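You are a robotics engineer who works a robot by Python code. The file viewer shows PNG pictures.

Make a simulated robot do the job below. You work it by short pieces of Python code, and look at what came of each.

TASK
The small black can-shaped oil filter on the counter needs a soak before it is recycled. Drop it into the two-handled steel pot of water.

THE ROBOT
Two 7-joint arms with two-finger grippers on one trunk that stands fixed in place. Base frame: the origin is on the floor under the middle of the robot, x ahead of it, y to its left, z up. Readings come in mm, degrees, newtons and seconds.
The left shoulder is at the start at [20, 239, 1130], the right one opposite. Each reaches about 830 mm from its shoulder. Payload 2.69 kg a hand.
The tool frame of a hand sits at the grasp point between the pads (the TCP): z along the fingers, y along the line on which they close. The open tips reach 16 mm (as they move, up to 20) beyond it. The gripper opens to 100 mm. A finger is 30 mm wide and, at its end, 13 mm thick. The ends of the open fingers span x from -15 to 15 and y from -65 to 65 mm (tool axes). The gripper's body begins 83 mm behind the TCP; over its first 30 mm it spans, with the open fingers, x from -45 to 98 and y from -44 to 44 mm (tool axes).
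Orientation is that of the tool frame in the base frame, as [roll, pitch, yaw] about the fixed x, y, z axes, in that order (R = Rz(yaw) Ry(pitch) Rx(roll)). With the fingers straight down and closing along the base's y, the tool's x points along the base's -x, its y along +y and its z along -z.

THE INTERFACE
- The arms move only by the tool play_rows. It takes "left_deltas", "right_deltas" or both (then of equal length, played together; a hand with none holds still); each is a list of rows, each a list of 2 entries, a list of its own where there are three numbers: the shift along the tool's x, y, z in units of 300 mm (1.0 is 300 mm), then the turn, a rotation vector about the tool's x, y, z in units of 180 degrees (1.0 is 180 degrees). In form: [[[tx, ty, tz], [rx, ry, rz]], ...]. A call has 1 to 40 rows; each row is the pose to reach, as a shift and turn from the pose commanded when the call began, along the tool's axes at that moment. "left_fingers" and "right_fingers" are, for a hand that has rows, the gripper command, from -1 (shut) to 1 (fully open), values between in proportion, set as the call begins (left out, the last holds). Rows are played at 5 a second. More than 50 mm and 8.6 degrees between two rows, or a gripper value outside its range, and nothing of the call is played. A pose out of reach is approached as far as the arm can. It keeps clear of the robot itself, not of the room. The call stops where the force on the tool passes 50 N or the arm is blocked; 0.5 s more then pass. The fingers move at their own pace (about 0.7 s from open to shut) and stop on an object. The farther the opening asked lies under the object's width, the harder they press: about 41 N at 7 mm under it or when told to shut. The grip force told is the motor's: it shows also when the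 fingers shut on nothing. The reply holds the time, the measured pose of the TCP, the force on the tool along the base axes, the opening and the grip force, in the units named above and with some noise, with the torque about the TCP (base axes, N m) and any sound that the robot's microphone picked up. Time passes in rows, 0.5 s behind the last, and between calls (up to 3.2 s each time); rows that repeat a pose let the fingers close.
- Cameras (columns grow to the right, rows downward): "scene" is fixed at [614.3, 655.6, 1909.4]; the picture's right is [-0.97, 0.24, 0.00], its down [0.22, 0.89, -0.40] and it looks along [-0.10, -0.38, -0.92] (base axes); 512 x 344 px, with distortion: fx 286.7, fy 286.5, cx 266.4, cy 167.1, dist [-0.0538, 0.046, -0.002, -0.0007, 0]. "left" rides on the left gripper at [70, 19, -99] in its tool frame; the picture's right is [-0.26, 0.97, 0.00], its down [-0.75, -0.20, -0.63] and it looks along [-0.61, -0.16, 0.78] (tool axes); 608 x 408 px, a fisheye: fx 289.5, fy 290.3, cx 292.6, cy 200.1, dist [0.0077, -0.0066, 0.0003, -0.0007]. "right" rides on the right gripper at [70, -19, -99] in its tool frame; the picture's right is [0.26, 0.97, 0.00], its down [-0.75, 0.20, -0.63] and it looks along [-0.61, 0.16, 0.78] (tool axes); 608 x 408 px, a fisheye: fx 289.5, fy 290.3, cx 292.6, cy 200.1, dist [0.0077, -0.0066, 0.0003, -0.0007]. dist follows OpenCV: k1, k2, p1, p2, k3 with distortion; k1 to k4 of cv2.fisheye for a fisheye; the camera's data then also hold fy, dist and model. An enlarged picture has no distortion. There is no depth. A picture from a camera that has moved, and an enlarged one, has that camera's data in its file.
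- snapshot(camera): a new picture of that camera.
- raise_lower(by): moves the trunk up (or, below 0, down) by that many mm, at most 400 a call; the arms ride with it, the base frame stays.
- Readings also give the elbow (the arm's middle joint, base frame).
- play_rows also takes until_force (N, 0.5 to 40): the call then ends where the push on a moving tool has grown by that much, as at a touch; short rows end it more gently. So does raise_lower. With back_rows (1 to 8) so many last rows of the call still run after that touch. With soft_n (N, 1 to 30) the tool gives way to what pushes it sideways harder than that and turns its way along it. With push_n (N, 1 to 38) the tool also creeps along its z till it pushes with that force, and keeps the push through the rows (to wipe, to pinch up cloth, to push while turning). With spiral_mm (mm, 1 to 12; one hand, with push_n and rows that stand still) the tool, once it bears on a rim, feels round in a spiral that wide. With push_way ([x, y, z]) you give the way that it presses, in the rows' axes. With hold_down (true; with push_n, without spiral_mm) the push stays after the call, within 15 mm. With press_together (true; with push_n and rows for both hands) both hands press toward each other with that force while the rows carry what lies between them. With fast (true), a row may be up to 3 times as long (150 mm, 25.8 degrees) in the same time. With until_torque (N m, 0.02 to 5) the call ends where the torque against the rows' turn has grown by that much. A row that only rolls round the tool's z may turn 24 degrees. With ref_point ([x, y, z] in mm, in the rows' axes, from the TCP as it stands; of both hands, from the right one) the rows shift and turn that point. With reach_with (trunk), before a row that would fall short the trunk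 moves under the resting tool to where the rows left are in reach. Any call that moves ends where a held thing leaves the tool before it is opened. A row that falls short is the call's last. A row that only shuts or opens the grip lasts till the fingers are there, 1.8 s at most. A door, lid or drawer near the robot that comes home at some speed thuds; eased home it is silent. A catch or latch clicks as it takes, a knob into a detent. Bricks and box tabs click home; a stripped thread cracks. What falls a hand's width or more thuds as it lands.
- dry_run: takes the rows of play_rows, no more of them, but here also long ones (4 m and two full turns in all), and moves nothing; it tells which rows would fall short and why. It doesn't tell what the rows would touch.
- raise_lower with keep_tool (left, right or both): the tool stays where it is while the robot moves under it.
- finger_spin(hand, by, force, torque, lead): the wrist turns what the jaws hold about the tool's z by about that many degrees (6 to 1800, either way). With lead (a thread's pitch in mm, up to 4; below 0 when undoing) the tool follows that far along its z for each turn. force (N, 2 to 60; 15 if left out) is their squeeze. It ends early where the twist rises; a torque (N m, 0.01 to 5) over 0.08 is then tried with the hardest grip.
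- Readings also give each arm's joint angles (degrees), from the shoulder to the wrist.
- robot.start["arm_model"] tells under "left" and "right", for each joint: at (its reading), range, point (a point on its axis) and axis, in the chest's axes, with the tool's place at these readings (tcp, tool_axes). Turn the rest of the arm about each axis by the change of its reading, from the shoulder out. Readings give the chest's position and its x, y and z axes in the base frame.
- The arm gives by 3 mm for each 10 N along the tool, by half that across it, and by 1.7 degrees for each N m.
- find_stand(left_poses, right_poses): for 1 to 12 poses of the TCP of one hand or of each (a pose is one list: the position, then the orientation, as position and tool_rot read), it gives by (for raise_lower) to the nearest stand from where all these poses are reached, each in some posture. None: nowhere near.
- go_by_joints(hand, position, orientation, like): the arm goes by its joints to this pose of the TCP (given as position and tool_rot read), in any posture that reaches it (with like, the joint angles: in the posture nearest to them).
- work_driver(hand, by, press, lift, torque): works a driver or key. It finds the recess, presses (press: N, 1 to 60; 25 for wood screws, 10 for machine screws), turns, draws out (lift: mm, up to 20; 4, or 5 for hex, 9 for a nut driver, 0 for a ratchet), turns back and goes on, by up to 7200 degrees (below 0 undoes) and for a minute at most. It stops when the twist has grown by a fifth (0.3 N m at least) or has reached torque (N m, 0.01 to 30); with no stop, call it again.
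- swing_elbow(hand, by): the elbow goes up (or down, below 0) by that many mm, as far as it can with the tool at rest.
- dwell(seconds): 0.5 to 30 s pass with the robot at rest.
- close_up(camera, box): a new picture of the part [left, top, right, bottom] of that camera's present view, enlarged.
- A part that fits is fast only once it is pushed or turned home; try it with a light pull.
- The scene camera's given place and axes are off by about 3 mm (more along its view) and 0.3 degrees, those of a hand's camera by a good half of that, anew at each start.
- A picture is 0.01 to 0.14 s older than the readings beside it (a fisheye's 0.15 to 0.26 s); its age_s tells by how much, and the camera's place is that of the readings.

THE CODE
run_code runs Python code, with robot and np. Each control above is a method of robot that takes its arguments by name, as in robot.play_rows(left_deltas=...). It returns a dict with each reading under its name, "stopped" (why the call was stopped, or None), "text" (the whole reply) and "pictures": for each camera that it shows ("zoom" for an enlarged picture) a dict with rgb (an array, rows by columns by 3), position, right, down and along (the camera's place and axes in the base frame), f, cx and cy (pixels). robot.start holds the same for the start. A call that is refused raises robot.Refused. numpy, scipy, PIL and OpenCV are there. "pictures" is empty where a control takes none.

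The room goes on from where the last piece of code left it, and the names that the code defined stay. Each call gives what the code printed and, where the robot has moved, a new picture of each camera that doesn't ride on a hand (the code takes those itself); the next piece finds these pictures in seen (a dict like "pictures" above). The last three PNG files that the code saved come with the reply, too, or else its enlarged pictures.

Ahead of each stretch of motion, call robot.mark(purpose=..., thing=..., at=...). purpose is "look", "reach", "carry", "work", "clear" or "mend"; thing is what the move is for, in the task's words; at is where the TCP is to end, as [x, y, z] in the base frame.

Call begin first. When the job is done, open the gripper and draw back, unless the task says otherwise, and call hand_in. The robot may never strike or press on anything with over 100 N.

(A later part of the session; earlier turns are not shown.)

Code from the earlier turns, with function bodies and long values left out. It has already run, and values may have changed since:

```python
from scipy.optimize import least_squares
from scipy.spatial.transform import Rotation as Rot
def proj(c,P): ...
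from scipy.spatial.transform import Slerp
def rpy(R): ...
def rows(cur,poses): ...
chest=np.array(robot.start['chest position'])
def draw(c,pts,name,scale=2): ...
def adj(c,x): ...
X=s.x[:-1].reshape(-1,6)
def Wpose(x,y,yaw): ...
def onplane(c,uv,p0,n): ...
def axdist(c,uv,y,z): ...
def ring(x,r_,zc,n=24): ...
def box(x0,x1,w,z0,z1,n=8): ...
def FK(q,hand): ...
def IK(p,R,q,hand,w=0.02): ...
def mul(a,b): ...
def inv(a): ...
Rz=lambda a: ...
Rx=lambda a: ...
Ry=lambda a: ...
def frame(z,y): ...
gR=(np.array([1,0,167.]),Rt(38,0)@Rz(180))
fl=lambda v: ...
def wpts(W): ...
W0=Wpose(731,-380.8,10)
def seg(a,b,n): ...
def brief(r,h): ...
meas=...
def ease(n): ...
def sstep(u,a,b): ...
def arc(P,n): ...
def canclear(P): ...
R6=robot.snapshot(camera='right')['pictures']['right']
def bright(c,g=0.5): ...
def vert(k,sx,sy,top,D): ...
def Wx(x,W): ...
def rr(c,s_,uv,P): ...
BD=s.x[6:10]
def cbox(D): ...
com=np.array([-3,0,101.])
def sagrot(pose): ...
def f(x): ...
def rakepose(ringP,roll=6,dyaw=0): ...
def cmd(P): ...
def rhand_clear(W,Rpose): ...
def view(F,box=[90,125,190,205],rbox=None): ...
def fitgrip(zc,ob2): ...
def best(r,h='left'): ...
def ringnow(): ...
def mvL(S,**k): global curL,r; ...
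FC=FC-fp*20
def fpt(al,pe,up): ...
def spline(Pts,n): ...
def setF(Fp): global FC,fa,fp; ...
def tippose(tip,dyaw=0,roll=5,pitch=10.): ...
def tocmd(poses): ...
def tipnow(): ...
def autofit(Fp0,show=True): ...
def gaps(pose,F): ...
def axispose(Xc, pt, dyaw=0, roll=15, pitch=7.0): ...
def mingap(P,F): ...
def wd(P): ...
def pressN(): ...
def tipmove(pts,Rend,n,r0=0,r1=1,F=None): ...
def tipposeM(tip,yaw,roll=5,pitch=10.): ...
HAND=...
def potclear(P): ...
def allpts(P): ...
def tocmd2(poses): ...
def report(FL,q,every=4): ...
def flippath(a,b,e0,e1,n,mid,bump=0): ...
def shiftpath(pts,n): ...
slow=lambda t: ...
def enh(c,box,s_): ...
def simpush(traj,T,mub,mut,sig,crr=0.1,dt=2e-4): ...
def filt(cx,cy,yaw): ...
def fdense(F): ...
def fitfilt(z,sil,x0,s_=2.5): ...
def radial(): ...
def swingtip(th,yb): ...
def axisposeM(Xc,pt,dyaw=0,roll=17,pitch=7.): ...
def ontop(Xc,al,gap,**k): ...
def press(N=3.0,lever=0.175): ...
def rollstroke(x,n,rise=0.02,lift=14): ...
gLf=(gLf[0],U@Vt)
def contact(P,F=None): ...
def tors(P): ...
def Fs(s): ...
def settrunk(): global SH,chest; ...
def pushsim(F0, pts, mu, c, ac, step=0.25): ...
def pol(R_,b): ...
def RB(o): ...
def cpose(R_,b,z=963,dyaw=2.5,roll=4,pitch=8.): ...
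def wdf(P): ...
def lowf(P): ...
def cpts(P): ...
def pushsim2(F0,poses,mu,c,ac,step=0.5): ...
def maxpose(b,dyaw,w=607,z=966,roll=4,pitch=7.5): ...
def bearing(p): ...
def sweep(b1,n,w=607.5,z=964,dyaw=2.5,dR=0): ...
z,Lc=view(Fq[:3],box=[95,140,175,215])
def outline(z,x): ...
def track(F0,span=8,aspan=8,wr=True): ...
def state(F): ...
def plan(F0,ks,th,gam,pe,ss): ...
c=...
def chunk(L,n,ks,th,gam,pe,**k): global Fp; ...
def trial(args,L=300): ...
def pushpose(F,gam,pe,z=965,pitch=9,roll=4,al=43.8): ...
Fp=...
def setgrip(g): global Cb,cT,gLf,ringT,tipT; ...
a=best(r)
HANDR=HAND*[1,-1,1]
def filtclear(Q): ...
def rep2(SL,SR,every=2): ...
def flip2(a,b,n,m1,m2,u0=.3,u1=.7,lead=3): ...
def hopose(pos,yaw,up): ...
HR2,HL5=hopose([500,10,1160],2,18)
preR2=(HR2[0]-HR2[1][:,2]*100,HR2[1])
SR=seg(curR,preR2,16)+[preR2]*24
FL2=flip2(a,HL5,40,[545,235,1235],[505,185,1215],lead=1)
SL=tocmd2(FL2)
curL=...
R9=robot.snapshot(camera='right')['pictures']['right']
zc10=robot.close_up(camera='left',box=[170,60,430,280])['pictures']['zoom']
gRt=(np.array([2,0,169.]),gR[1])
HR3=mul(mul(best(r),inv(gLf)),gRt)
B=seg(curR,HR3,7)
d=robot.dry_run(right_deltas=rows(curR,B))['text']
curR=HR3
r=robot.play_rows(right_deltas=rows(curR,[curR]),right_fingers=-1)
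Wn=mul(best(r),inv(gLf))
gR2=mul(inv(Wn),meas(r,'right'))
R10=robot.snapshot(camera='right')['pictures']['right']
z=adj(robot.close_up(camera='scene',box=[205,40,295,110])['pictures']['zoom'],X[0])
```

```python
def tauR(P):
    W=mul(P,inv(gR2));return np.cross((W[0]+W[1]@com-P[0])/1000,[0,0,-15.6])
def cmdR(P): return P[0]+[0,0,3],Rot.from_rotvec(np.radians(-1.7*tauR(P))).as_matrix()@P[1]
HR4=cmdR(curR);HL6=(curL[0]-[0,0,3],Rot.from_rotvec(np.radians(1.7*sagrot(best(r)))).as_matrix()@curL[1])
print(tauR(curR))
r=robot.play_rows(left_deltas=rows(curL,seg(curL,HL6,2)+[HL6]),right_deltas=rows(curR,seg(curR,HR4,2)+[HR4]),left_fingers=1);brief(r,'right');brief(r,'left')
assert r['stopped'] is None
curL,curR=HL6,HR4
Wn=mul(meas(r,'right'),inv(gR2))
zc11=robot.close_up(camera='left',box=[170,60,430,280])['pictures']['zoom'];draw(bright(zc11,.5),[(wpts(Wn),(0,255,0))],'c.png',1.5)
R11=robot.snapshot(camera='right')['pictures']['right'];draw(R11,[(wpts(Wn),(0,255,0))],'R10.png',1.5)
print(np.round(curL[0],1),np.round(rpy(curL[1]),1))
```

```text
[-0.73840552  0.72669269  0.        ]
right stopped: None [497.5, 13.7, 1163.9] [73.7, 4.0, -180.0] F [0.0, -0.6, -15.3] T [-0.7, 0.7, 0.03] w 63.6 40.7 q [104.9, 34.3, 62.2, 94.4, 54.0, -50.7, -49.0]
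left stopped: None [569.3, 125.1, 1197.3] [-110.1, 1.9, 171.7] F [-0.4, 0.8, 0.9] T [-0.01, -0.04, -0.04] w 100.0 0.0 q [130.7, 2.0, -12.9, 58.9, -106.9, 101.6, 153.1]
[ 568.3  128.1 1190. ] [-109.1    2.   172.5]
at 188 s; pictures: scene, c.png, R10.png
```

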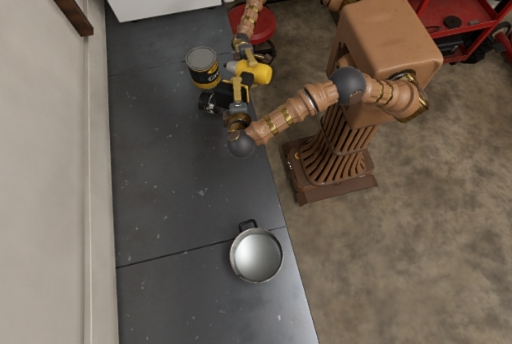

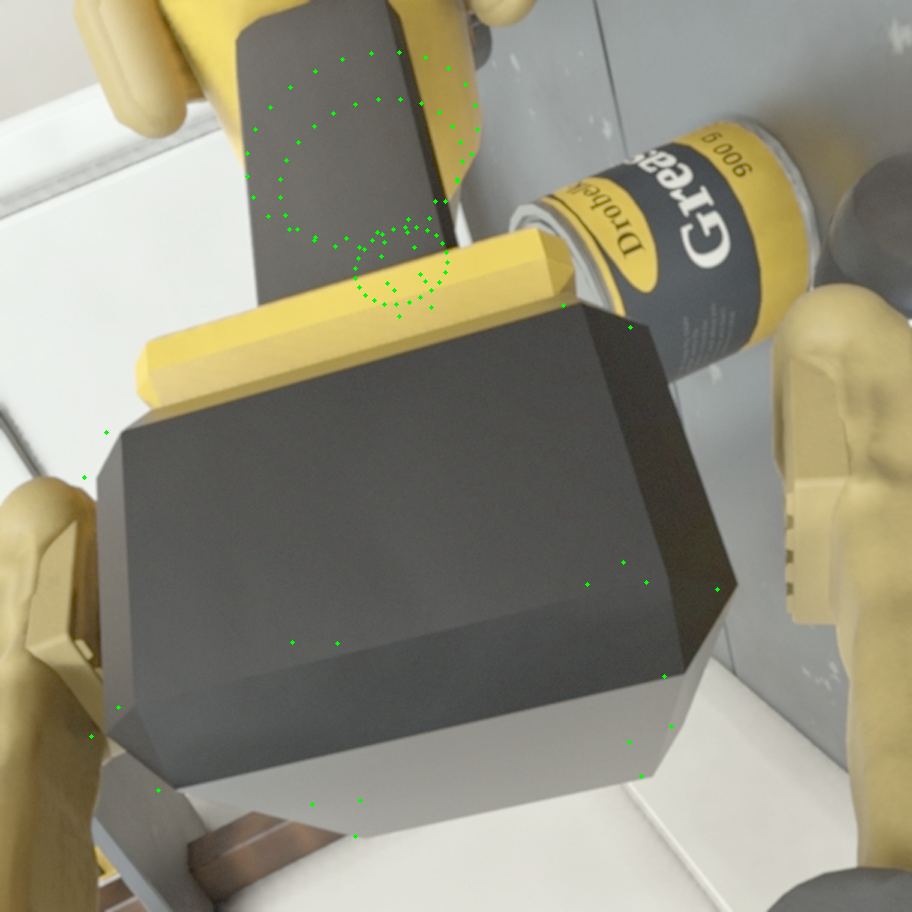

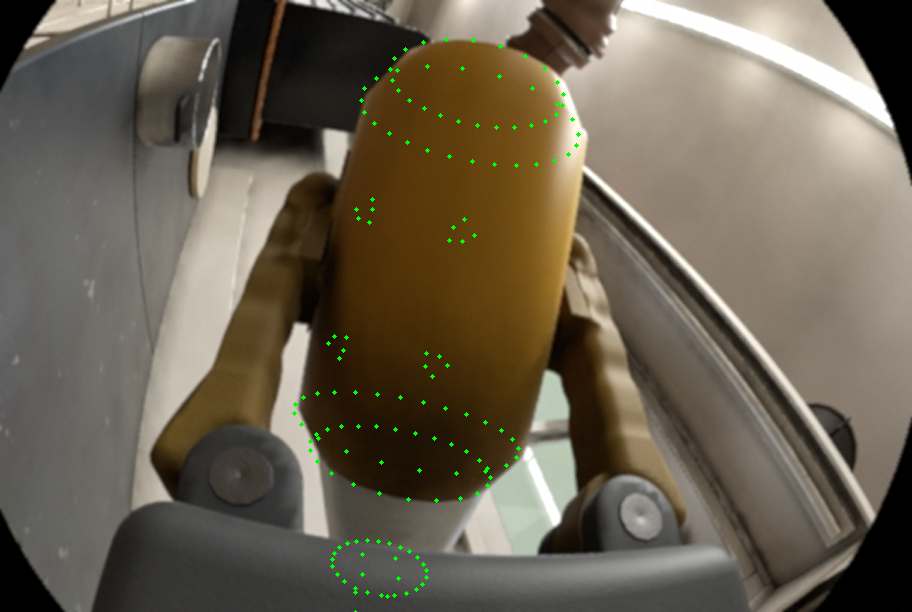

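```python
curL=(meas(r,'left')[0],Rot.from_matrix([meas(r,'left')[1],curL[1]]).mean().as_matrix())
backL=(curL[0]-curL[1][:,2]*75+[-22,0,3],curL[1]);print(wdf(backL))
PK2=mul(W0,gR2);END=(PK2[0]+[0,0,22],PK2[1]);aR=meas(r,'right')
Wa=mul(aR,inv(gR2));ya=rpy(Wa[1])[2];print(np.round(rpy(Wa[1])),np.round(PK2[0]))
tiltv=Rot.from_matrix(Rz(-ya)@Wa[1]).as_rotvec()
PP=[aR[0],[495,-70,1290],[550,-400,1335],END[0]+[-80,-20,100],END[0]]
S2_=[(p,Rz(ya+(10-ya)*sstep(u,.05,.92))@Rot.from_rotvec(tiltv*(1-sstep(np.sqrt(u),0.05,.68))).as_matrix()@gR2[1]) for u,p in arc(PP,35)]
SRr=[aR]*5+S2_;SLl=seg(curL,backL,7)+[backL]*33
q=np.array(r['right_joint angles'])
for i,(P,Pl) in enumerate(zip(SRr,SLl)):
    q,e=IK(*P,q,'right');Q=wpts(mul(P,inv(gR2)))
    if i%2 and i>3: print(i,np.round(P[0]),np.round(q),round(e,1),'can',round(canclear(Q)),'filt',filtclear(Q),'low',round(Q[:,2].min()),'lh',round(np.linalg.norm(Q[:,None]-(Pl[0]+HAND@Pl[1].T)[None],axis=2).min()))
c0=cmdR(aR);dR_=c0[1].T@curR[1];print(c0[0]-curR[0],Rot.from_matrix(dR_).as_rotvec(degrees=True))
SRc=[(cmdR(P)[0]+curR[0]-c0[0],cmdR(P)[1]@dR_) for P in SRr]
print(robot.dry_run(left_deltas=rows(curL,SLl),right_deltas=rows(curR,SRc))['text'],max(np.degrees(Rot.from_matrix(x[1]@y[1].T).magnitude()) for x,y in zip(SRc[1:],SRc[:-1])))
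```

```text
576.1
[-106.   -7.  143.] [ 734. -381. 1090.]
5 [ 497.   13. 1165.] [105.  34.  62.  94.  54. -51. -49.] 0.0 can 157 filt 155 low 1127 lh 30
7 [ 497.    7. 1173.] [109.  35.  59.  95.  53. -49. -43.] 0.0 can 158 filt 163 low 1135 lh 35
9 [ 498.   -6. 1187.] [122.  34.  50.  95.  47. -48. -23.] 0.0 can 163 filt 178 low 1136 lh 49
11 [ 499.  -27. 1205.] [137.  27.  37.  91.  39. -54.   3.] 0.0 can 170 filt 141 low 1105 lh 71
13 [ 503.  -57. 1225.] [146.  18.  26.  81.  32. -68.  27.] 0.0 can 154 filt 99 low 1084 lh 128
15 [ 509.  -96. 1243.] [148.  12.  17.  69.  28. -82.  48.] 0.0 can 93 filt 107 low 1078 lh 204
17 [ 518. -140. 1258.] [146.   9.  11.  59.  26. -93.  65.] 0.0 can 64 filt 128 low 1086 lh 243
19 [ 531. -190. 1269.] [146.  11.   4.  55.  27. -96.  80.] 0.0 can 62 filt 155 low 1098 lh 290
21 [ 548. -241. 1273.] [150.  13.  -3.  58.  29. -88.  92.] 0.0 can 60 filt 188 low 1104 lh 341
23 [ 571. -291. 1268.] [152.  13. -10.  62.  31. -77. 102.] 0.0 can 55 filt 213 low 1099 lh 388
25 [ 598. -334. 1254.] [152.  12. -16.  64.  33. -67. 112.] 0.0 can 46 filt 221 low 1084 lh 441
27 [ 629. -365. 1229.] [147.  10. -20.  63.  35. -59. 121.] 0.0 can 43 filt 231 low 1060 lh 487
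29 [ 660. -381. 1199.] [141.   9. -22.  60.  37. -53. 129.] 0.0 can 59 filt 238 low 1030 lh 519
31 [ 686. -386. 1170.] [135.   8. -23.  55.  38. -50. 133.] 0.0 can 76 filt 242 low 1001 lh 536
33 [ 707. -386. 1146.] [130.   8. -23.  50.  39. -50. 136.] 0.0 can 77 filt 244 low 976 lh 543
35 [ 722. -383. 1127.] [125.   9. -22.  44.  39. -50. 137.] 0.0 can 76 filt 245 low 958 lh 548
37 [ 731. -381. 1116.] [122.   9. -22.  41.  39. -50. 138.] 0.0 can 75 filt 244 low 947 lh 551
39 [ 734. -381. 1112.] [121.   9. -22.  39.  39. -50. 139.] 0.0 can 75 filt 243 low 943 lh 552
[-0.71715814  1.69344483 -0.2383871 ] [-0.06089078 -0.46597036 -0.16833432]
right hand would fall short: row 39 (row 39: the arm is stretched; short by 5.0 mm and 0.0 degrees; the last pose is in reach with the trunk moved by 50.0 mm; with reach_with the robot looks for a place from which the rows are in reach) 10.849622754532243
at 188 s; pictures: scene
```

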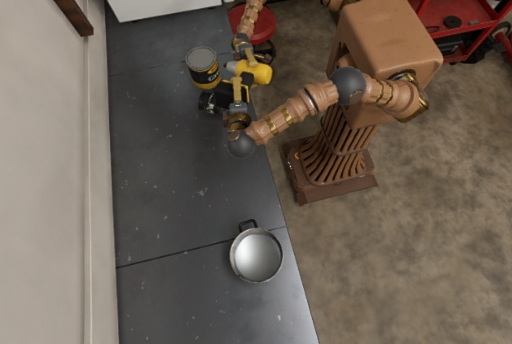

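```python
W1=Wpose(725,-380.8,10);PK2=mul(W1,gR2);END=(PK2[0]+[0,0,20],PK2[1])
PP=[aR[0],[495,-70,1295],[550,-400,1340],END[0]+[-80,-20,100],END[0]]
S2_=[(p,Rz(ya+(10-ya)*sstep(t,.13,.93))@Rot.from_rotvec(tiltv*(1-sstep(t,0.02,.56))).as_matrix()@gR2[1]) for t,(u,p) in zip(np.arange(1,36)/35,arc(PP,35))]
SRr=[aR]*5+S2_
print([(round(canclear(wpts(mul(P,inv(gR2))))),filtclear(wpts(mul(P,inv(gR2))))) for P in S2_[::2]])
SRc=[(cmdR(P)[0]+curR[0]-c0[0],cmdR(P)[1]@dR_) for P in SRr]
d=robot.dry_run(left_deltas=rows(curL,SLl),right_deltas=rows(curR,SRc))['text'];mx=max(np.degrees(Rot.from_matrix(x[1]@y[1].T).magnitude()) for x,y in zip(SRc[1:],SRc[:-1]));print(d,mx)
assert d.startswith('every') and mx<8.5 and min(canclear(wpts(mul(P,inv(gR2)))) for P in S2_)>35
robot.mark(purpose='mend',thing='impact wrench, taken back to its place',at=fl(PK2[0]))
r=robot.play_rows(left_deltas=rows(curL,SLl),right_deltas=rows(curR,SRc));brief(r,'right');brief(r,'left')
if r['stopped'] is None: curL,curR=SLl[-1],SRc[-1]
else: print(r['text']);curL,curR=meas(r,'left'),meas(r,'right')
settrunk();Wn=mul(best(r,'right'),inv(gR2));print(np.round(Wn[0],1),np.round(rpy(Wn[1]),1))
R12=robot.snapshot(camera='right')['pictures']['right'];draw(R12,[(wpts(Wn),(0,255,0))],'R10.png',1.5)
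z=adj(robot.close_up(camera='scene',box=[140,0,225,70])['pictures']['zoom'],X[0]);draw(bright(z,.7),[(wpts(Wn),(0,255,0))],'zs.png',2.5)
Lc=robot.snapshot(camera='left')['pictures']['left'];c=proj(Lc,[Wn[0]+[0,0,90]])[0];print(c)
zl=robot.close_up(camera='left',box=[int(c[0]-70),int(c[1]-60),int(c[0]+70),int(c[1]+60)])['pictures']['zoom'];draw(bright(zl,.7),[(wpts(Wn),(0,255,0))],'c.png',1.5)
```

```text
[(157, 155), (158, 163), (162, 179), (169, 165), (174, 128), (111, 112), (66, 130), (69, 151), (65, 184), (57, 210), (54, 226), (42, 230), (51, 233), (65, 235), (79, 238), (76, 242), (74, 243), (74, 243)]
every row is in reach 9.705958000557438
Traceback (most recent call last):
  File "code128", line 8, in <module>
    assert d.startswith('every') and mx<8.5 and min(canclear(wpts(mul(P,inv(gR2)))) for P in S2_)>35
           ^^^^^^^^^^^^^^^^^^^^^^^^^^^^^^^^^^^^^^^^^^^^^^^^^^^^^^^^^^^^^^^^^^^^^^^^^^^^^^^^^^^^^^^^^
AssertionError
at 188 s; pictures: scene
```

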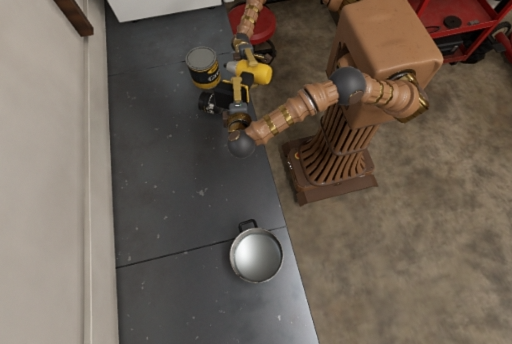

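```python
def retime(D,n,ramp=5,wrot=4.):
    s=np.r_[0,np.cumsum([np.hypot(np.linalg.norm(x[0]-y[0]),wrot*np.degrees(Rot.from_matrix(x[1]@y[1].T).magnitude()))+1e-9 for x,y in zip(D[1:],D[:-1])])];s/=s[-1]
    v=np.minimum(1,np.minimum(np.arange(1,n+1),np.arange(n,0,-1))/ramp);t=np.clip(np.cumsum(v)/v.sum(),0,1)
    sl=Slerp(s,Rot.from_matrix([P[1] for P in D]));Pp=np.array([P[0] for P in D])
    return [(np.array([np.interp(u,s,Pp[:,k]) for k in range(3)]),sl(u).as_matrix()) for u in t]
D_=[aR]+[(p,Rz(ya+(10-ya)*sstep(t,.13,.93))@Rot.from_rotvec(tiltv*(1-sstep(t,0.02,.56))).as_matrix()@gR2[1]) for t,(u,p) in zip(np.arange(1,141)/140,arc(PP,140))]
S2_=retime(D_,35)
SRr=[aR]*5+S2_
SRc=[(cmdR(P)[0]+curR[0]-c0[0],cmdR(P)[1]@dR_) for P in SRr]
d=robot.dry_run(left_deltas=rows(curL,SLl),right_deltas=rows(curR,SRc))['text'];mx=max(np.degrees(Rot.from_matrix(x[1]@y[1].T).magnitude()) for x,y in zip(SRc[1:],SRc[:-1]));print(d,mx)
lh=[round(np.linalg.norm(wpts(mul(P,inv(gR2)))[:,None]-(Pl[0]+HAND@Pl[1].T)[None],axis=2).min()) for P,Pl in zip(SRr[5:14],SLl[5:14])];print(lh)
assert d.startswith('every') and mx<8.5 and min(canclear(wpts(mul(P,inv(gR2)))) for P in S2_)>35 and min(lh)>24
robot.mark(purpose='mend',thing='impact wrench, taken back to its place',at=fl(PK2[0]))
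r=robot.play_rows(left_deltas=rows(curL,SLl),right_deltas=rows(curR,SRc));brief(r,'right');brief(r,'left')
if r['stopped'] is None: curL,curR=SLl[-1],SRc[-1]
else: print(r['text']);curL,curR=meas(r,'left'),meas(r,'right')
settrunk();Wn=mul(best(r,'right'),inv(gR2));print(np.round(Wn[0],1),np.round(rpy(Wn[1]),1))
R12=robot.snapshot(camera='right')['pictures']['right'];draw(R12,[(wpts(Wn),(0,255,0))],'R10.png',1.5)
z=adj(robot.close_up(camera='scene',box=[140,0,225,70])['pictures']['zoom'],X[0]);draw(bright(z,.7),[(wpts(Wn),(0,255,0))],'zs.png',2.5)
Lc=robot.snapshot(camera='left')['pictures']['left'];c=proj(Lc,[Wn[0]+[0,0,90]])[0];print(c)
zl=robot.close_up(camera='left',box=[int(c[0]-70),int(c[1]-60),int(c[0]+70),int(c[1]+60)])['pictures']['zoom'];draw(bright(zl,.7),[(wpts(Wn),(0,255,0))],'c.png',1.5)
```

```text
every row is in reach 7.226783332072832
[30, 35, 38, 45, 60, 79, 93, 110, 132]
right stopped: None [731.2, -382.8, 1114.1] [-179.7, -37.0, 10.1] F [0.0, 0.5, -15.1] T [-0.02, -0.18, 0.01] w 63.6 40.5 q [121.8, 11.1, -17.1, 38.3, 31.8, -51.4, 141.1]
left stopped: None [554.0, 195.8, 1226.4] [-110.2, 1.9, 171.7] F [0.4, -0.7, -0.5] T [0.02, 0.01, -0.01] w 100.0 0.0 q [132.4, 8.3, -17.0, 55.3, -109.8, 109.2, 154.4]
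[ 724.6 -383.4  945.8] [ 0.   1.2 10.5]
[317.55164414 124.74872961]
at 198 s; pictures: scene, R10.png, zs.png, c.png
```

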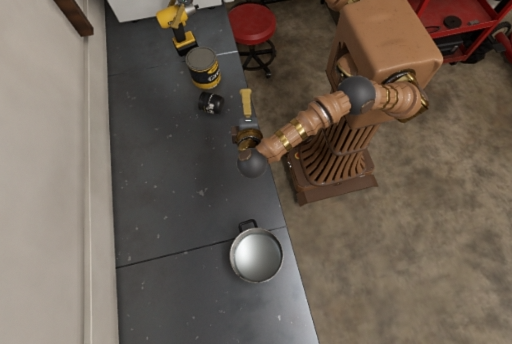

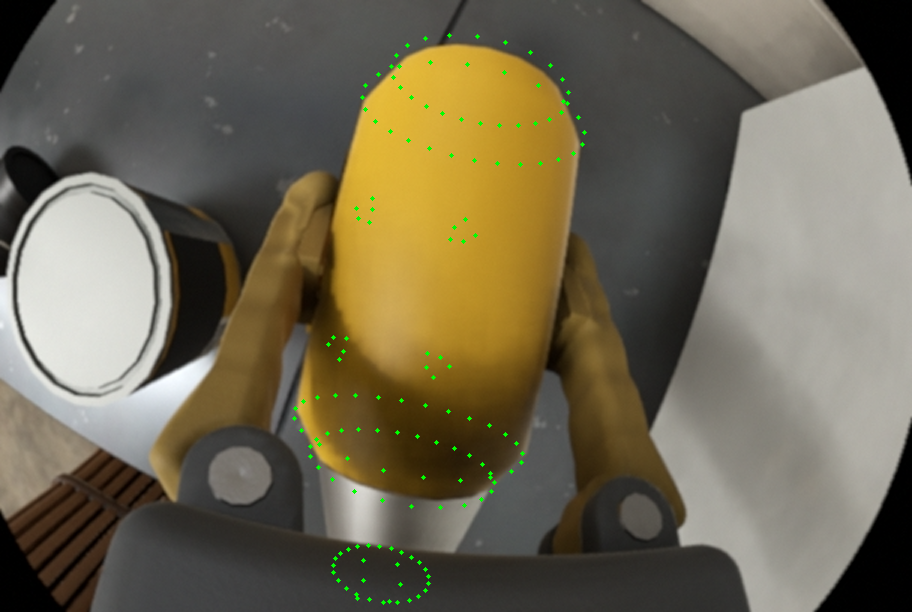

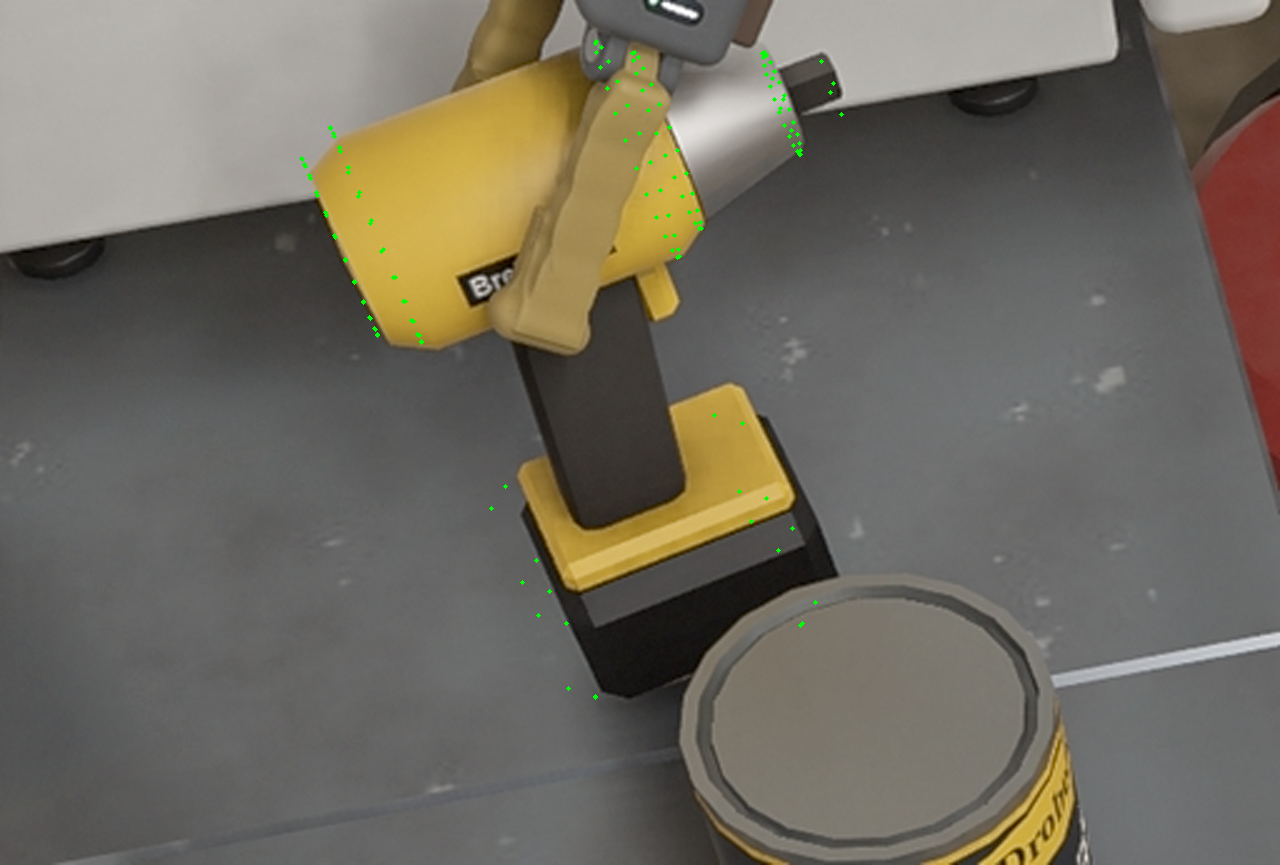

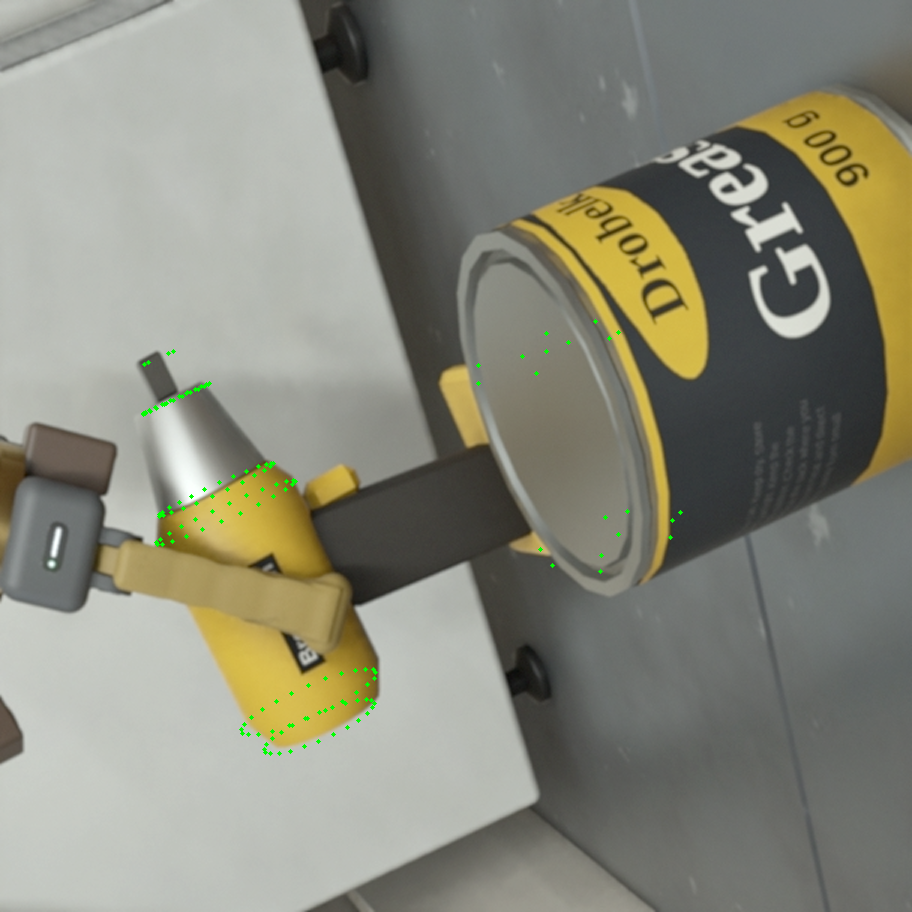

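```python
ob=[(('r',1,-1,1),(522,513)),(('s',1,1,1),(596,627)),(('s',-1,1,1),(805,546)),(('r',-1,1,1),(818,519)),(('r',-1,-1,1),(768,418)),(('s',1,1,0),(630,698))]
piv=np.array([0,0,174.5])
def Wq(x):
    R=Wn[1]@Rx(x[0])@Ry(x[1]);return Wn[0]+Wn[1]@piv-R@piv,R
s=least_squares(lambda x:np.concatenate([rr(z,2.5,uv,Wq(x)[0]+Wq(x)[1]@vert(*v,BD)) for v,uv in ob]),[0,3.]);Wa=Wq(s.x);print(s.x,np.round(s.fun,1),np.round(Wa[0],1),np.round(rpy(Wa[1]),1))
bR=best(r,'right');gR3=mul(inv(Wa),bR);PK3=mul(Wpose(728,-381,10),gR3);print(np.round(PK3[0],1),np.round(rpy(PK3[1]),1))
assert abs(s.x[0])<3 and 1<s.x[1]<6
dRr=bR[1].T@curR[1];off=curR[0]-bR[0]
A_=(PK3[0]+off+[0,0,8],PK3[1]@dRr);B_=(PK3[0]+off+[0,0,-7],A_[1])
D_=[curR]+[(curR[0]+(A_[0]-curR[0])*u,Slerp([0,1],Rot.from_matrix([curR[1],A_[1]]))(u).as_matrix()) for u in (.12,.38,.7,1)]+[(A_[0]-[0,0,h],A_[1]) for h in (3.5,6.5,9,11,13,15)]
d=robot.dry_run(right_deltas=rows(curR,D_[1:]))['text'];print(d);assert d.startswith('every')
r=robot.play_rows(right_deltas=rows(curR,D_[1:]),until_force=11);brief(r,'right');print(r['text'][-300:])
curR=D_[-1] if r['stopped'] is None else (meas(r,'right')[0],A_[1])
Wn=mul(best(r,'right'),inv(gR3));print(np.round(Wn[0],1),np.round(rpy(Wn[1]),1))
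z=adj(robot.close_up(camera='scene',box=[140,0,225,70])['pictures']['zoom'],X[0]);draw(bright(z,.7),[(wpts(W0),(0,255,0))],'zs.png',2.5)
```

```text
[2.17407504 3.87797083] [-1.4 -0.  -0.2  0.3  0.2 -0.2  1.8  0.2 -0.1  0.4  0.3 -0.3  0.1  0.2
 -0.3 -0.3 -0.2  0.1] [ 711.8 -379.1  946.6] [ 2.2  5.  10.6]
[ 731.8 -380.9 1090.6] [177.4 -42.1  11.4]
every row is in reach
right stopped: stopped in row 9 (right hand): the force on the tool changed by as much as was asked; the commanded pose now lies on the row's line, as far along as the tool got [730.2, -378.9, 1092.0] [177.7, -41.7, 11.1] F [0.1, 0.5, -10.8] T [0.16, 0.0, -0.01] w 63.6 40.9 q [125.8, 11.1, -13.5, 52.1, 34.1, -37.0, 133.5]
: [-380.0, 310.0]
chest position: [21.0, -1.1, 1152.1]
chest axes: [[0.9998, 0.0, -0.0186], [0.0, 1.0, 0.0005], [0.0186, -0.0005, 0.9998]]
stopped in row 9 (right hand): the force on the tool changed by as much as was asked; the commanded pose now lies on the row's line, as far along as the tool got
[ 725.5 -378.7  923.1] [0.2 0.4 9.9]
at 201 s; pictures: scene, zs.png
```

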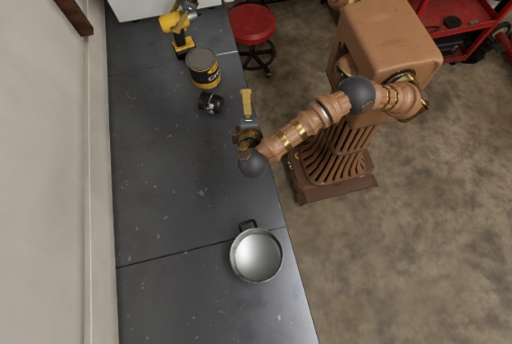

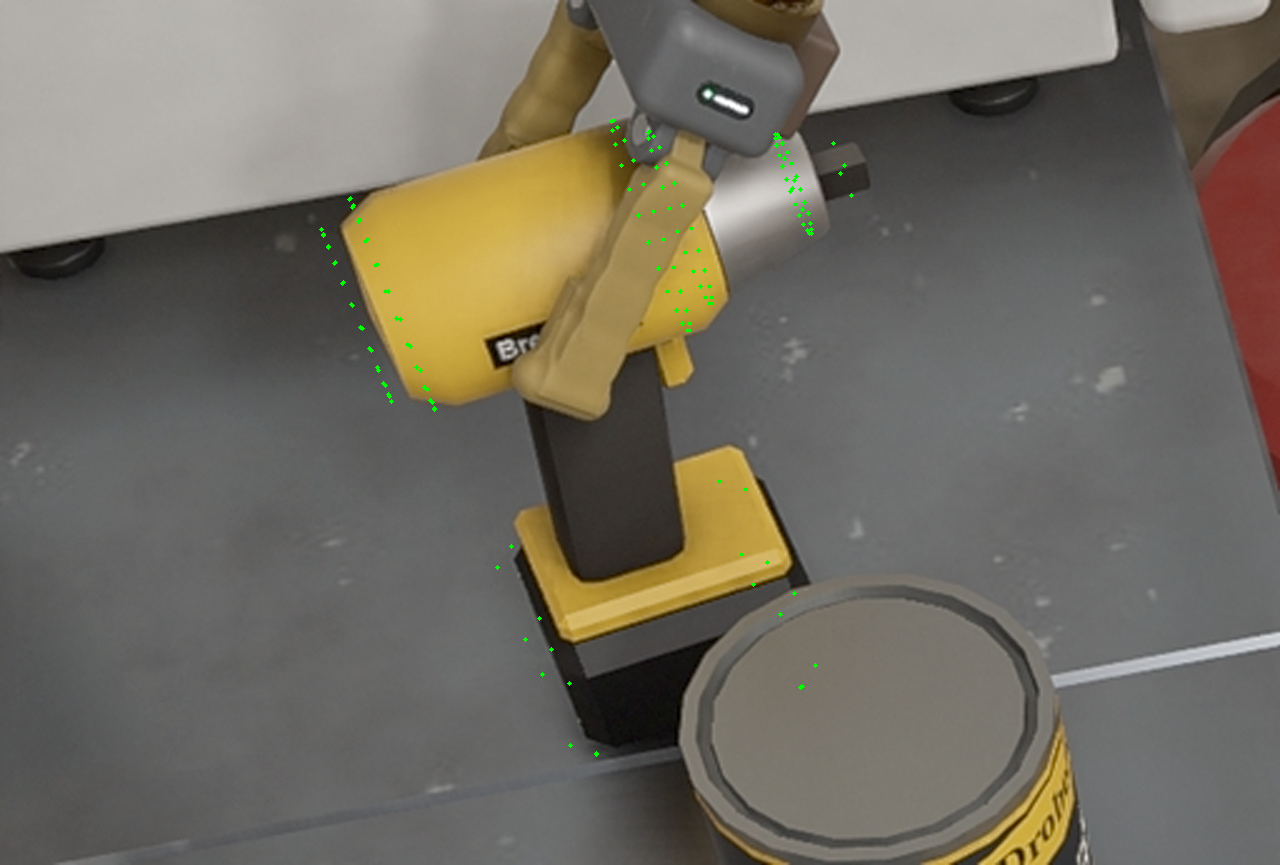

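```python
dn=(curR[0]-[0,0,2.8],curR[1])
r=robot.play_rows(right_deltas=rows(curR,[dn]));brief(r,'right');curR=dn
assert r['stopped'] is None and r['right_contact_force'][2]>-9
rest=(np.array([480,-400,1290.]),Rz(3)@Ry(-50)@Rx(180))
zt=curR[1][:,2]
sl=Slerp([0,1],Rot.from_matrix([curR[1],rest[1]]))
SR=[curR]*5+[(p,sl(sstep(u,.25,1)).as_matrix()) for u,p in arc([curR[0],curR[0]-zt*90+[0,0,25],curR[0]-zt*200,rest[0]],14)]
d=robot.dry_run(right_deltas=rows(curR,SR))['text'];print(d);assert d.startswith('every')
robot.mark(purpose='clear',thing='impact wrench',at=fl(rest[0]))
r=robot.play_rows(right_deltas=rows(curR,SR),right_fingers=1);brief(r,'right');assert r['stopped'] is None;curR=rest
z=adj(robot.close_up(camera='scene',box=[140,0,225,70])['pictures']['zoom'],X[0]);draw(bright(z,.7),[(wpts(W0),(0,255,0))],'zs.png',2.5)
zA=autofit(Fp,show=False);draw(bright(zA,.7),[(filt(*Fp),(255,0,0))],'zN.png',2.5)
Lc=robot.snapshot(camera='left')['pictures']['left'];c=proj(Lc,[FC])[0];print(c)
zl=robot.close_up(camera='left',box=[int(c[0]-55),int(c[1]-55),int(c[0]+55),int(c[1]+55)])['pictures']['zoom'];draw(bright(zl,.6),[(filt(*Fp),(255,0,0))],'c.png',1.5)
```

```text
right stopped: None [730.2, -378.6, 1092.0] [177.6, -41.7, 11.3] F [1.7, -0.4, -6.4] T [0.24, -0.03, 0.08] w 63.6 41.7 q [125.8, 11.1, -13.5, 52.1, 34.1, -37.0, 133.5]
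every row is in reach
right stopped: None [481.7, -401.2, 1282.6] [179.9, -48.7, 3.3] F [-0.5, 0.8, -0.3] T [-0.02, 0.02, 0.02] w 99.3 0.1 q [172.0, -9.1, -41.7, 104.3, 60.4, -48.7, 108.7]
[432.8434033  103.07680355]
at 207 s; pictures: scene, zs.png, zN.png, c.png
```

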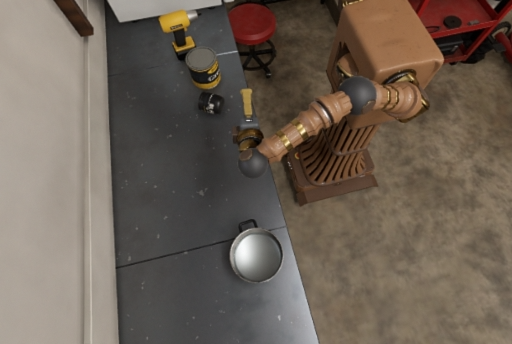

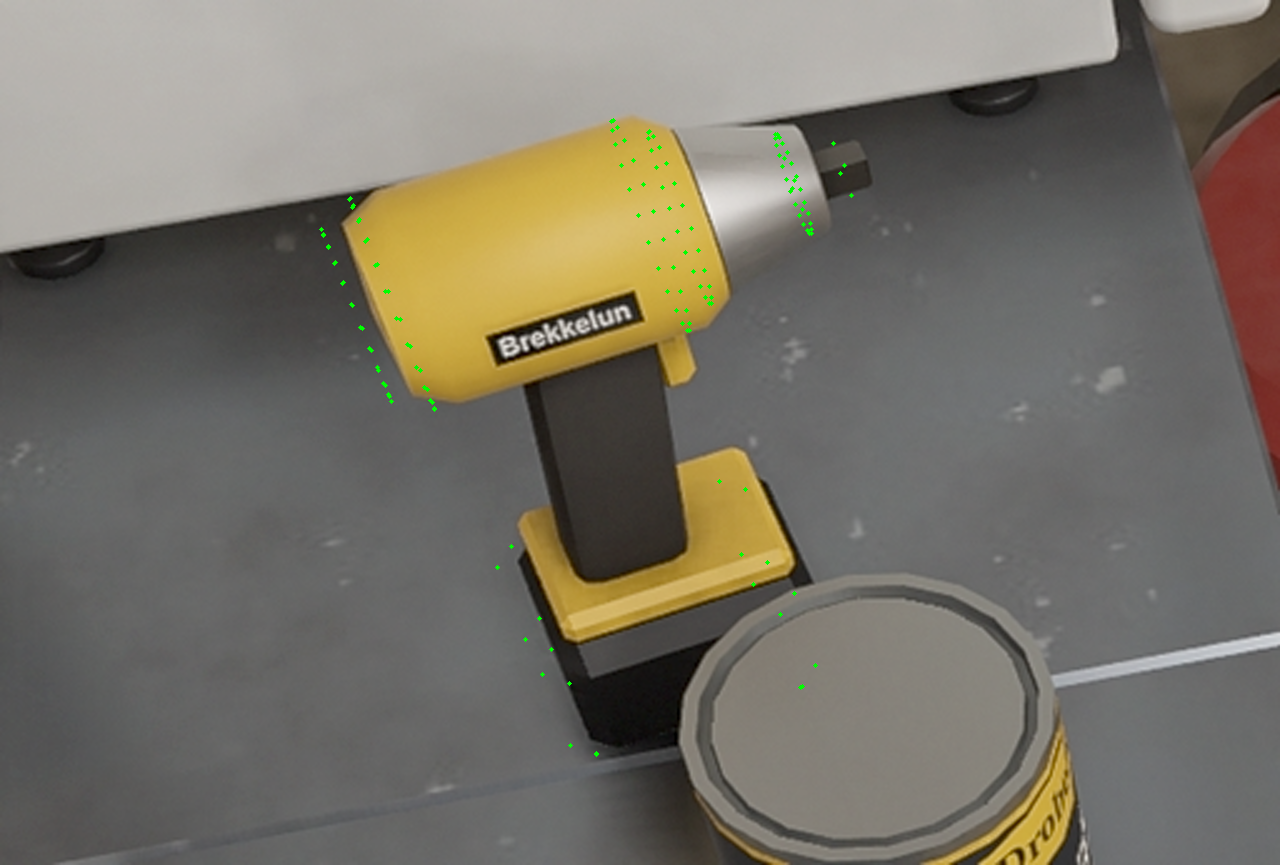

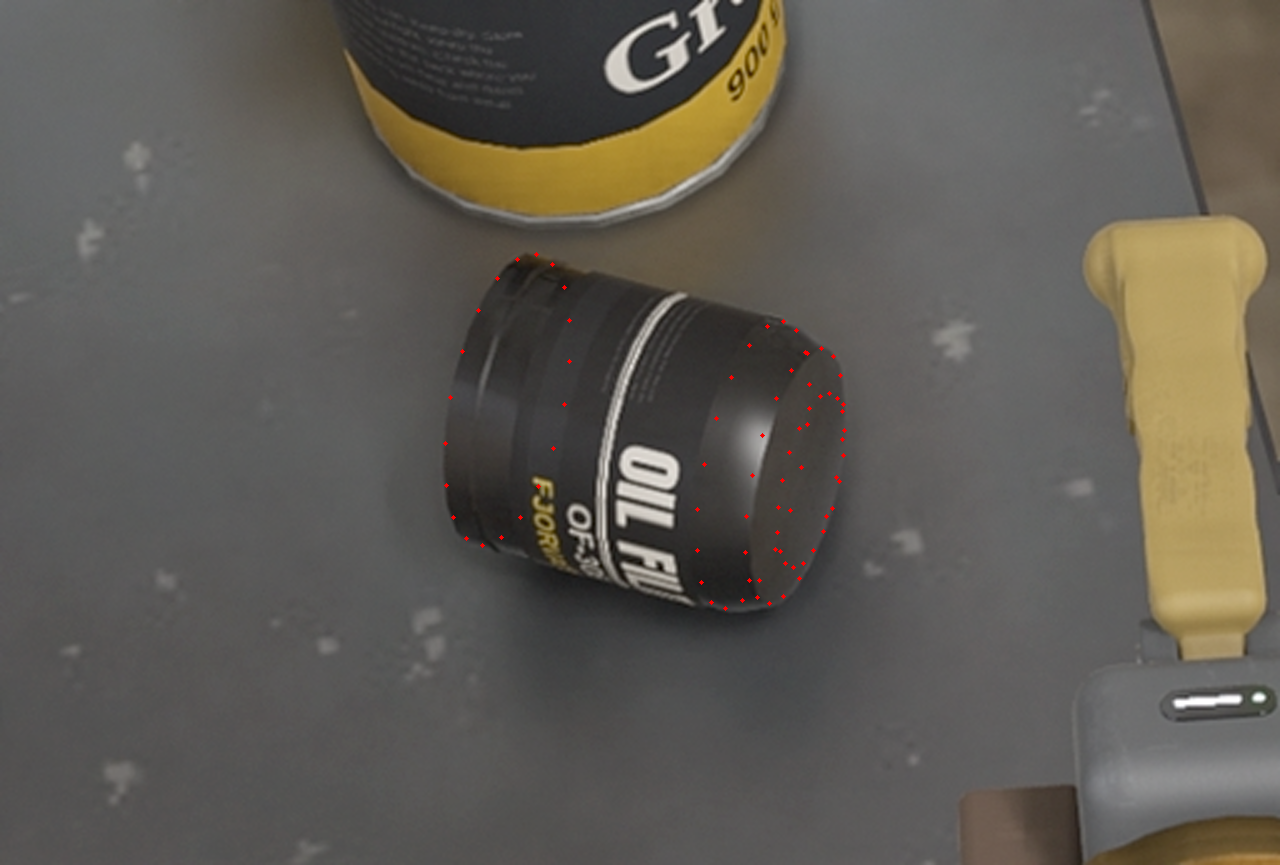

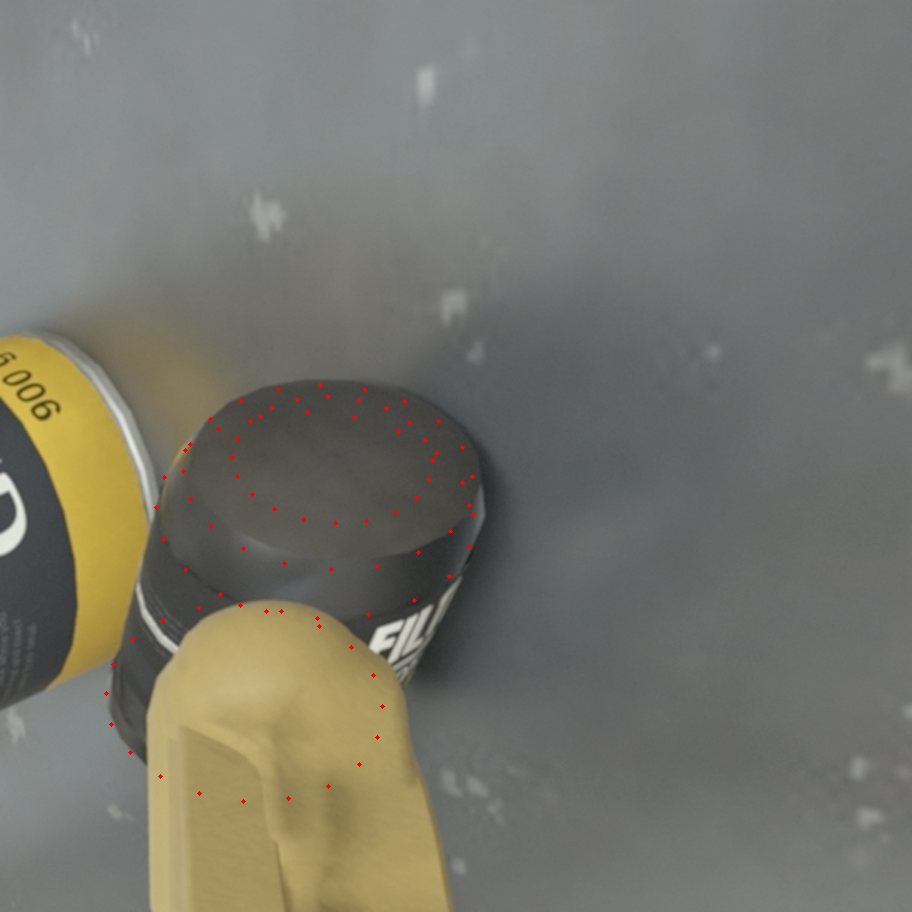

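```python
def Rg(yaw,tilt): return Rz(yaw)@Ry(-tilt)@Rx(180)
TILT=47
def grasp(F,al=-3,zt=944.8):
    R=Rg(F[2],TILT);a_=Rz(F[2])[:,0];h=zt+18.5*np.cos(np.radians(TILT))   # heel centre height
    dx=(h-958.6)/np.tan(np.radians(TILT))
    hc=np.array([F[0],F[1],h])+a_*(al+dx);return hc+18.5*R[:,2],R
G=grasp(Fp);print(np.round(G[0],1),np.round(G[1],2))
Ff=(np.array([Fp[0],Fp[1],958.8]),Rz(Fp[2]));gF=mul(inv(Ff),G)
preG=(G[0]-G[1][:,2]*85+[0,0,15],G[1])
def potpose(z,tilt=25,c=(617.5,555),yaw=26):
    R=Rg(yaw,tilt)@gF[1].T;return mul((np.array([c[0],c[1],z]),R),gF)
def carry(A,B,n):
    sl=Slerp([0,1],Rot.from_matrix([A[1],B[1]]))
    return [(p,sl(sstep(u,0,1)).as_matrix()) for u,p in arc([A[0],np.array([690,260,A[0][2]+10]),np.array([680,260,B[0][2]+45]),B[0]],n)]
up=(G[0]+[0,0,14],G[1]);over=potpose(1082);inn=potpose(992)
PATH=[preG]+seg(preG,G,4)+[up]+carry(up,over,14)+seg(over,inn,3)
sv=chest.copy()
for dz in (0,-100,-150,-200):
    chest=sv+[0,0,dz]
    for q0 in ([130,0,0,65,10,-25,110.],[100,20,50,65,10,-25,60.]):
        q=np.array(q0);o=[]
        for P in PATH:
            q,e=IK(*P,q,'left');o.append(q.copy())
            if e>1: print('miss',e)
        o=np.array(o);print(dz,np.round(o[0]),np.round(o[4]),np.round(o[-1]),'q6',np.round(o[::2,5]),'q4min',round(o[:,3].min()),'elbow',np.round(FK(o[4],'left')[2][3]))
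chest=sv
```

```text
[666.5 -61.5 944.8] [[ 0.58 -0.52  0.62]
 [-0.35 -0.85 -0.38]
 [ 0.73  0.   -0.68]]
0 [134. -10.  24.  89.  33.   3. 133.] [117. -18.  17.  67.  34.  -2. 135.] [119.  18. -30.  56.  30. -39. 161.] q6 [  3.   2.  -2.  -2.  -1.  -5. -20. -37. -46. -49. -47. -39.] q4min 52 elbow [ 327.  132. 1262.]
0 [120.   9.  49.  89.  71.  26.  71.] [106.  -1.  47.  67.  78.  21.  59.] [115.  49.  40.  56. 110.  52.  27.] q6 [26. 23. 21. 22. 20. 24. 39. 54. 61. 62. 60. 52.] q4min 52 elbow [ 357.  212. 1219.]
-100 [146. -15.  17.  85.  36. -13. 140.] [130. -21.  12.  68.  36. -13. 142.] [126.  17. -33.  50.  25. -51. 166.] q6 [-13. -12. -13. -15. -13. -19. -35. -52. -62. -66. -62. -51.] q4min 35 elbow [ 291.  118. 1218.]
-100 [120.  15.  67.  85.  86.  42.  48.] [109.   5.  65.  68.  85.  36.  42.] [118.  50.  57.  51. 101.  69.  24.] q6 [42. 39. 36. 37. 37. 43. 58. 72. 78. 79. 76. 69.] q4min 35 elbow [ 351.  243. 1141.]
miss 2.586536507069752
miss 3.981225896187043
-150 [151. -17.  15.  81.  34. -21. 145.] [134. -22.  10.  66.  34. -20. 147.] [115.   8. -74.  43.  71. -72. 155.] q6 [-21. -20. -20. -22. -21. -26. -43. -61. -75. -85. -82. -72.] q4min 11 elbow [ 275.  114. 1186.]
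miss 2.54076644241978
miss 3.9833920915869587
-150 [120.  15.  74.  81.  90.  49.  41.] [110.   6.  72.  66.  88.  43.  36.] [118.  47.  64.  43.  98.  76.  20.] q6 [49. 46. 43. 44. 45. 51. 65. 80. 86. 87. 84. 76.] q4min 11 elbow [ 347.  245. 1102.]
miss 3.4171686181091125
miss 11.53440635187
miss 17.175480585002873
miss 20.819303208184845
miss 22.130545644639778
miss 13.89286712566356
miss 7.512065755246744
-200 [153. -17.  12.  75.  32. -30. 150.] [137. -22.   8.  61.  31. -27. 152.] [ 112.   22. -101.   10.   92.  -86.  172.] q6 [-30. -28. -27. -29. -28. -34. -51. -75. -92. -90. -89. -86.] q4min 10 elbow [ 263.  113. 1149.]
miss 1.5823093649657254
miss 10.542248424213128
miss 16.9249195279944
miss 20.816254110964124
miss 22.13522772047646
miss 13.897573397833737
-200 [121.  14.  81.  75.  93.  56.  35.] [112.   6.  78.  61.  91.  49.  31.] [118.  41.  73.  31.  93.  84.  13.] q6 [56. 52. 49. 51. 52. 58. 73. 87. 91. 90. 89. 84.] q4min 11 elbow [ 342.  241. 1063.]
at 207 s; pictures: none, as the robot has not moved
```

```python
preG=(G[0]-G[1][:,2]*100+[0,0,18],G[1]);print(np.round(preG[0]),np.round(rpy(preG[1]),1))
PATH=[preG]+seg(preG,G,4)+[up]+carry(up,over,14)+seg(over,inn,3)
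q=np.array([88,25,75,80,85,35,35.]);o=[]
for P in PATH:
    q,e=IK(*P,q,'left');o.append(q.copy())
o=np.array(o);print(np.round(o[::3]));qpre=o[0]
qn=np.array(r['left_joint angles'])
for u in np.linspace(0,1,11):
    p,R,pt=FK(qn+(qpre-qn)*u,'left');Q=p+HAND@R.T
    a_=best(r)[0];v=preG[0]-a_;t=np.clip((p-a_)@v/(v@v),0,1)
    print(round(u,1),np.round(p),'off line',round(np.linalg.norm(p-a_-t*v)),'low',round(Q[:,2].min()),'can',round(canclear(Q)),'filt',filtclear(Q),'elbow',np.round(pt[3]))
print('at grasp: can',canclear(G[0]+HAND@G[1].T))
```

```text
[ 604.  -23. 1031.] [180.  -47.  -31.3]
[[102.  20.  78.  92.  62.  49.  56.]
 [ 93.   9.  76.  72.  62.  40.  49.]
 [ 93.   9.  76.  69.  64.  39.  46.]
 [ 95.  24.  76.  78.  68.  40.  44.]
 [104.  39.  76.  79.  79.  56.  43.]
 [110.  49.  75.  66.  86.  73.  39.]
 [109.  53.  75.  53.  88.  74.  26.]
 [103.  55.  74.  56.  88.  66.  28.]]
0.0 [ 553.  197. 1230.] off line 1 low 1169 can 390 filt 292 elbow [ 298.  294. 1343.]
0.1 [ 585.  151. 1256.] off line 59 low 1190 can 336 filt 264 elbow [ 308.  296. 1328.]
0.2 [ 619.  133. 1286.] off line 106 low 1150 can 322 filt 274 elbow [ 317.  297. 1313.]
0.3 [ 656.  140. 1302.] off line 138 low 1111 can 337 filt 268 elbow [ 324.  299. 1299.]
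0.4 [ 693.  161. 1293.] off line 158 low 1083 can 315 filt 245 elbow [ 331.  301. 1284.]
0.5 [ 723.  180. 1255.] off line 171 low 1065 can 293 filt 216 elbow [ 336.  303. 1271.]
0.6 [ 739.  182. 1194.] off line 178 low 1060 can 271 filt 188 elbow [ 340.  306. 1257.]
0.7 [ 736.  160. 1125.] off line 171 low 1051 can 246 filt 158 elbow [ 344.  309. 1245.]
0.8 [ 710.  112. 1066.] off line 141 low 1020 can 210 filt 99 elbow [ 346.  313. 1232.]
0.9 [ 664.   47. 1031.] off line 82 low 994 can 147 filt 19 elbow [ 348.  317. 1220.]
1.0 [ 604.  -23. 1031.] off line 0 low 1009 can 91 filt 48 elbow [ 349.  323. 1208.]
at grasp: can 38.58328621096081
at 207 s; pictures: none, as the robot has not moved
```

```python
P0=(preG[0]+[-12,12,62],preG[1]);qpre,e=IK(*P0,np.array([102,24,76,88,72,45,48.]),'left');print(np.round(qpre),e)
cl=[]
for u in np.linspace(0,1,31):
    p,R,pt=FK(qn+(qpre-qn)*u,'left');Q=p+HAND@R.T;cl.append((Q[:,2].min(),canclear(Q),filtclear(Q)))
print(np.min(cl,0));assert np.min(cl,0)[2]>55
robot.mark(purpose='reach',thing='oil filter',at=fl(G[0]))
r=robot.go_by_joints(hand='left',position=fl(P0[0]),orientation=[180,-47,-31.3],like=[float(v) for v in qpre]);print(r['text'])
curL=P0 if r['stopped'] is None else meas(r,'left');settrunk()
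Lc=robot.snapshot(camera='left')['pictures']['left'];draw(bright(Lc,.7),[(filt(*Fp),(255,0,0))],'L.png',2)
c=proj(Lc,[FC])[0];print(c)
zl1=robot.close_up(camera='left',box=[int(c[0]-75),int(c[1]-75),int(c[0]+75),min(407,int(c[1]+75))])['pictures']['zoom'];draw(bright(zl1,.6),[(filt(*Fp),(255,0,0))],'c.png',1.5)
```

```text
[110.  23.  79.  95.  71.  51.  53.] 0.0018548940201853134
[1051.48354392  117.32632741   64.        ]
time: 212.2
left_position: [594.1, -10.6, 1093.7]
left_tool_rot: [179.8, -46.9, -31.1]
left_contact_force: [0.3, 0.8, -0.4]
left_torque: [0.02, 0.03, 0.01]
left_gripper_width: 100.0
left_finger_force: 0.0
left_joint angles: [111.1, 22.4, 77.8, 94.3, 72.9, 50.2, 52.4]
left_elbow: [312.4, 334.0, 1257.5]
right_position: [482.0, -401.2, 1282.9]
right_tool_rot: [179.8, -48.6, 3.2]
right_contact_force: [0.2, 0.1, -0.2]
right_torque: [-0.01, -0.02, -0.01]
right_gripper_width: 99.3
right_finger_force: 0.0
right_joint angles: [172.0, -9.1, -41.7, 104.2, 60.4, -48.7, 108.9]
right_elbow: [86.2, -208.2, 1467.9]
trunk travel left (down, up): [-379.0, 311.0]
chest position: [19.8, -1.2, 1151.7]
chest axes: [[0.9999, 0.0, -0.0173], [0.0, 1.0, 0.0], [0.0173, 0.0, 0.9999]]
[311.663885   123.67808245]
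at 212 s; pictures: scene, L.png, c.png
```

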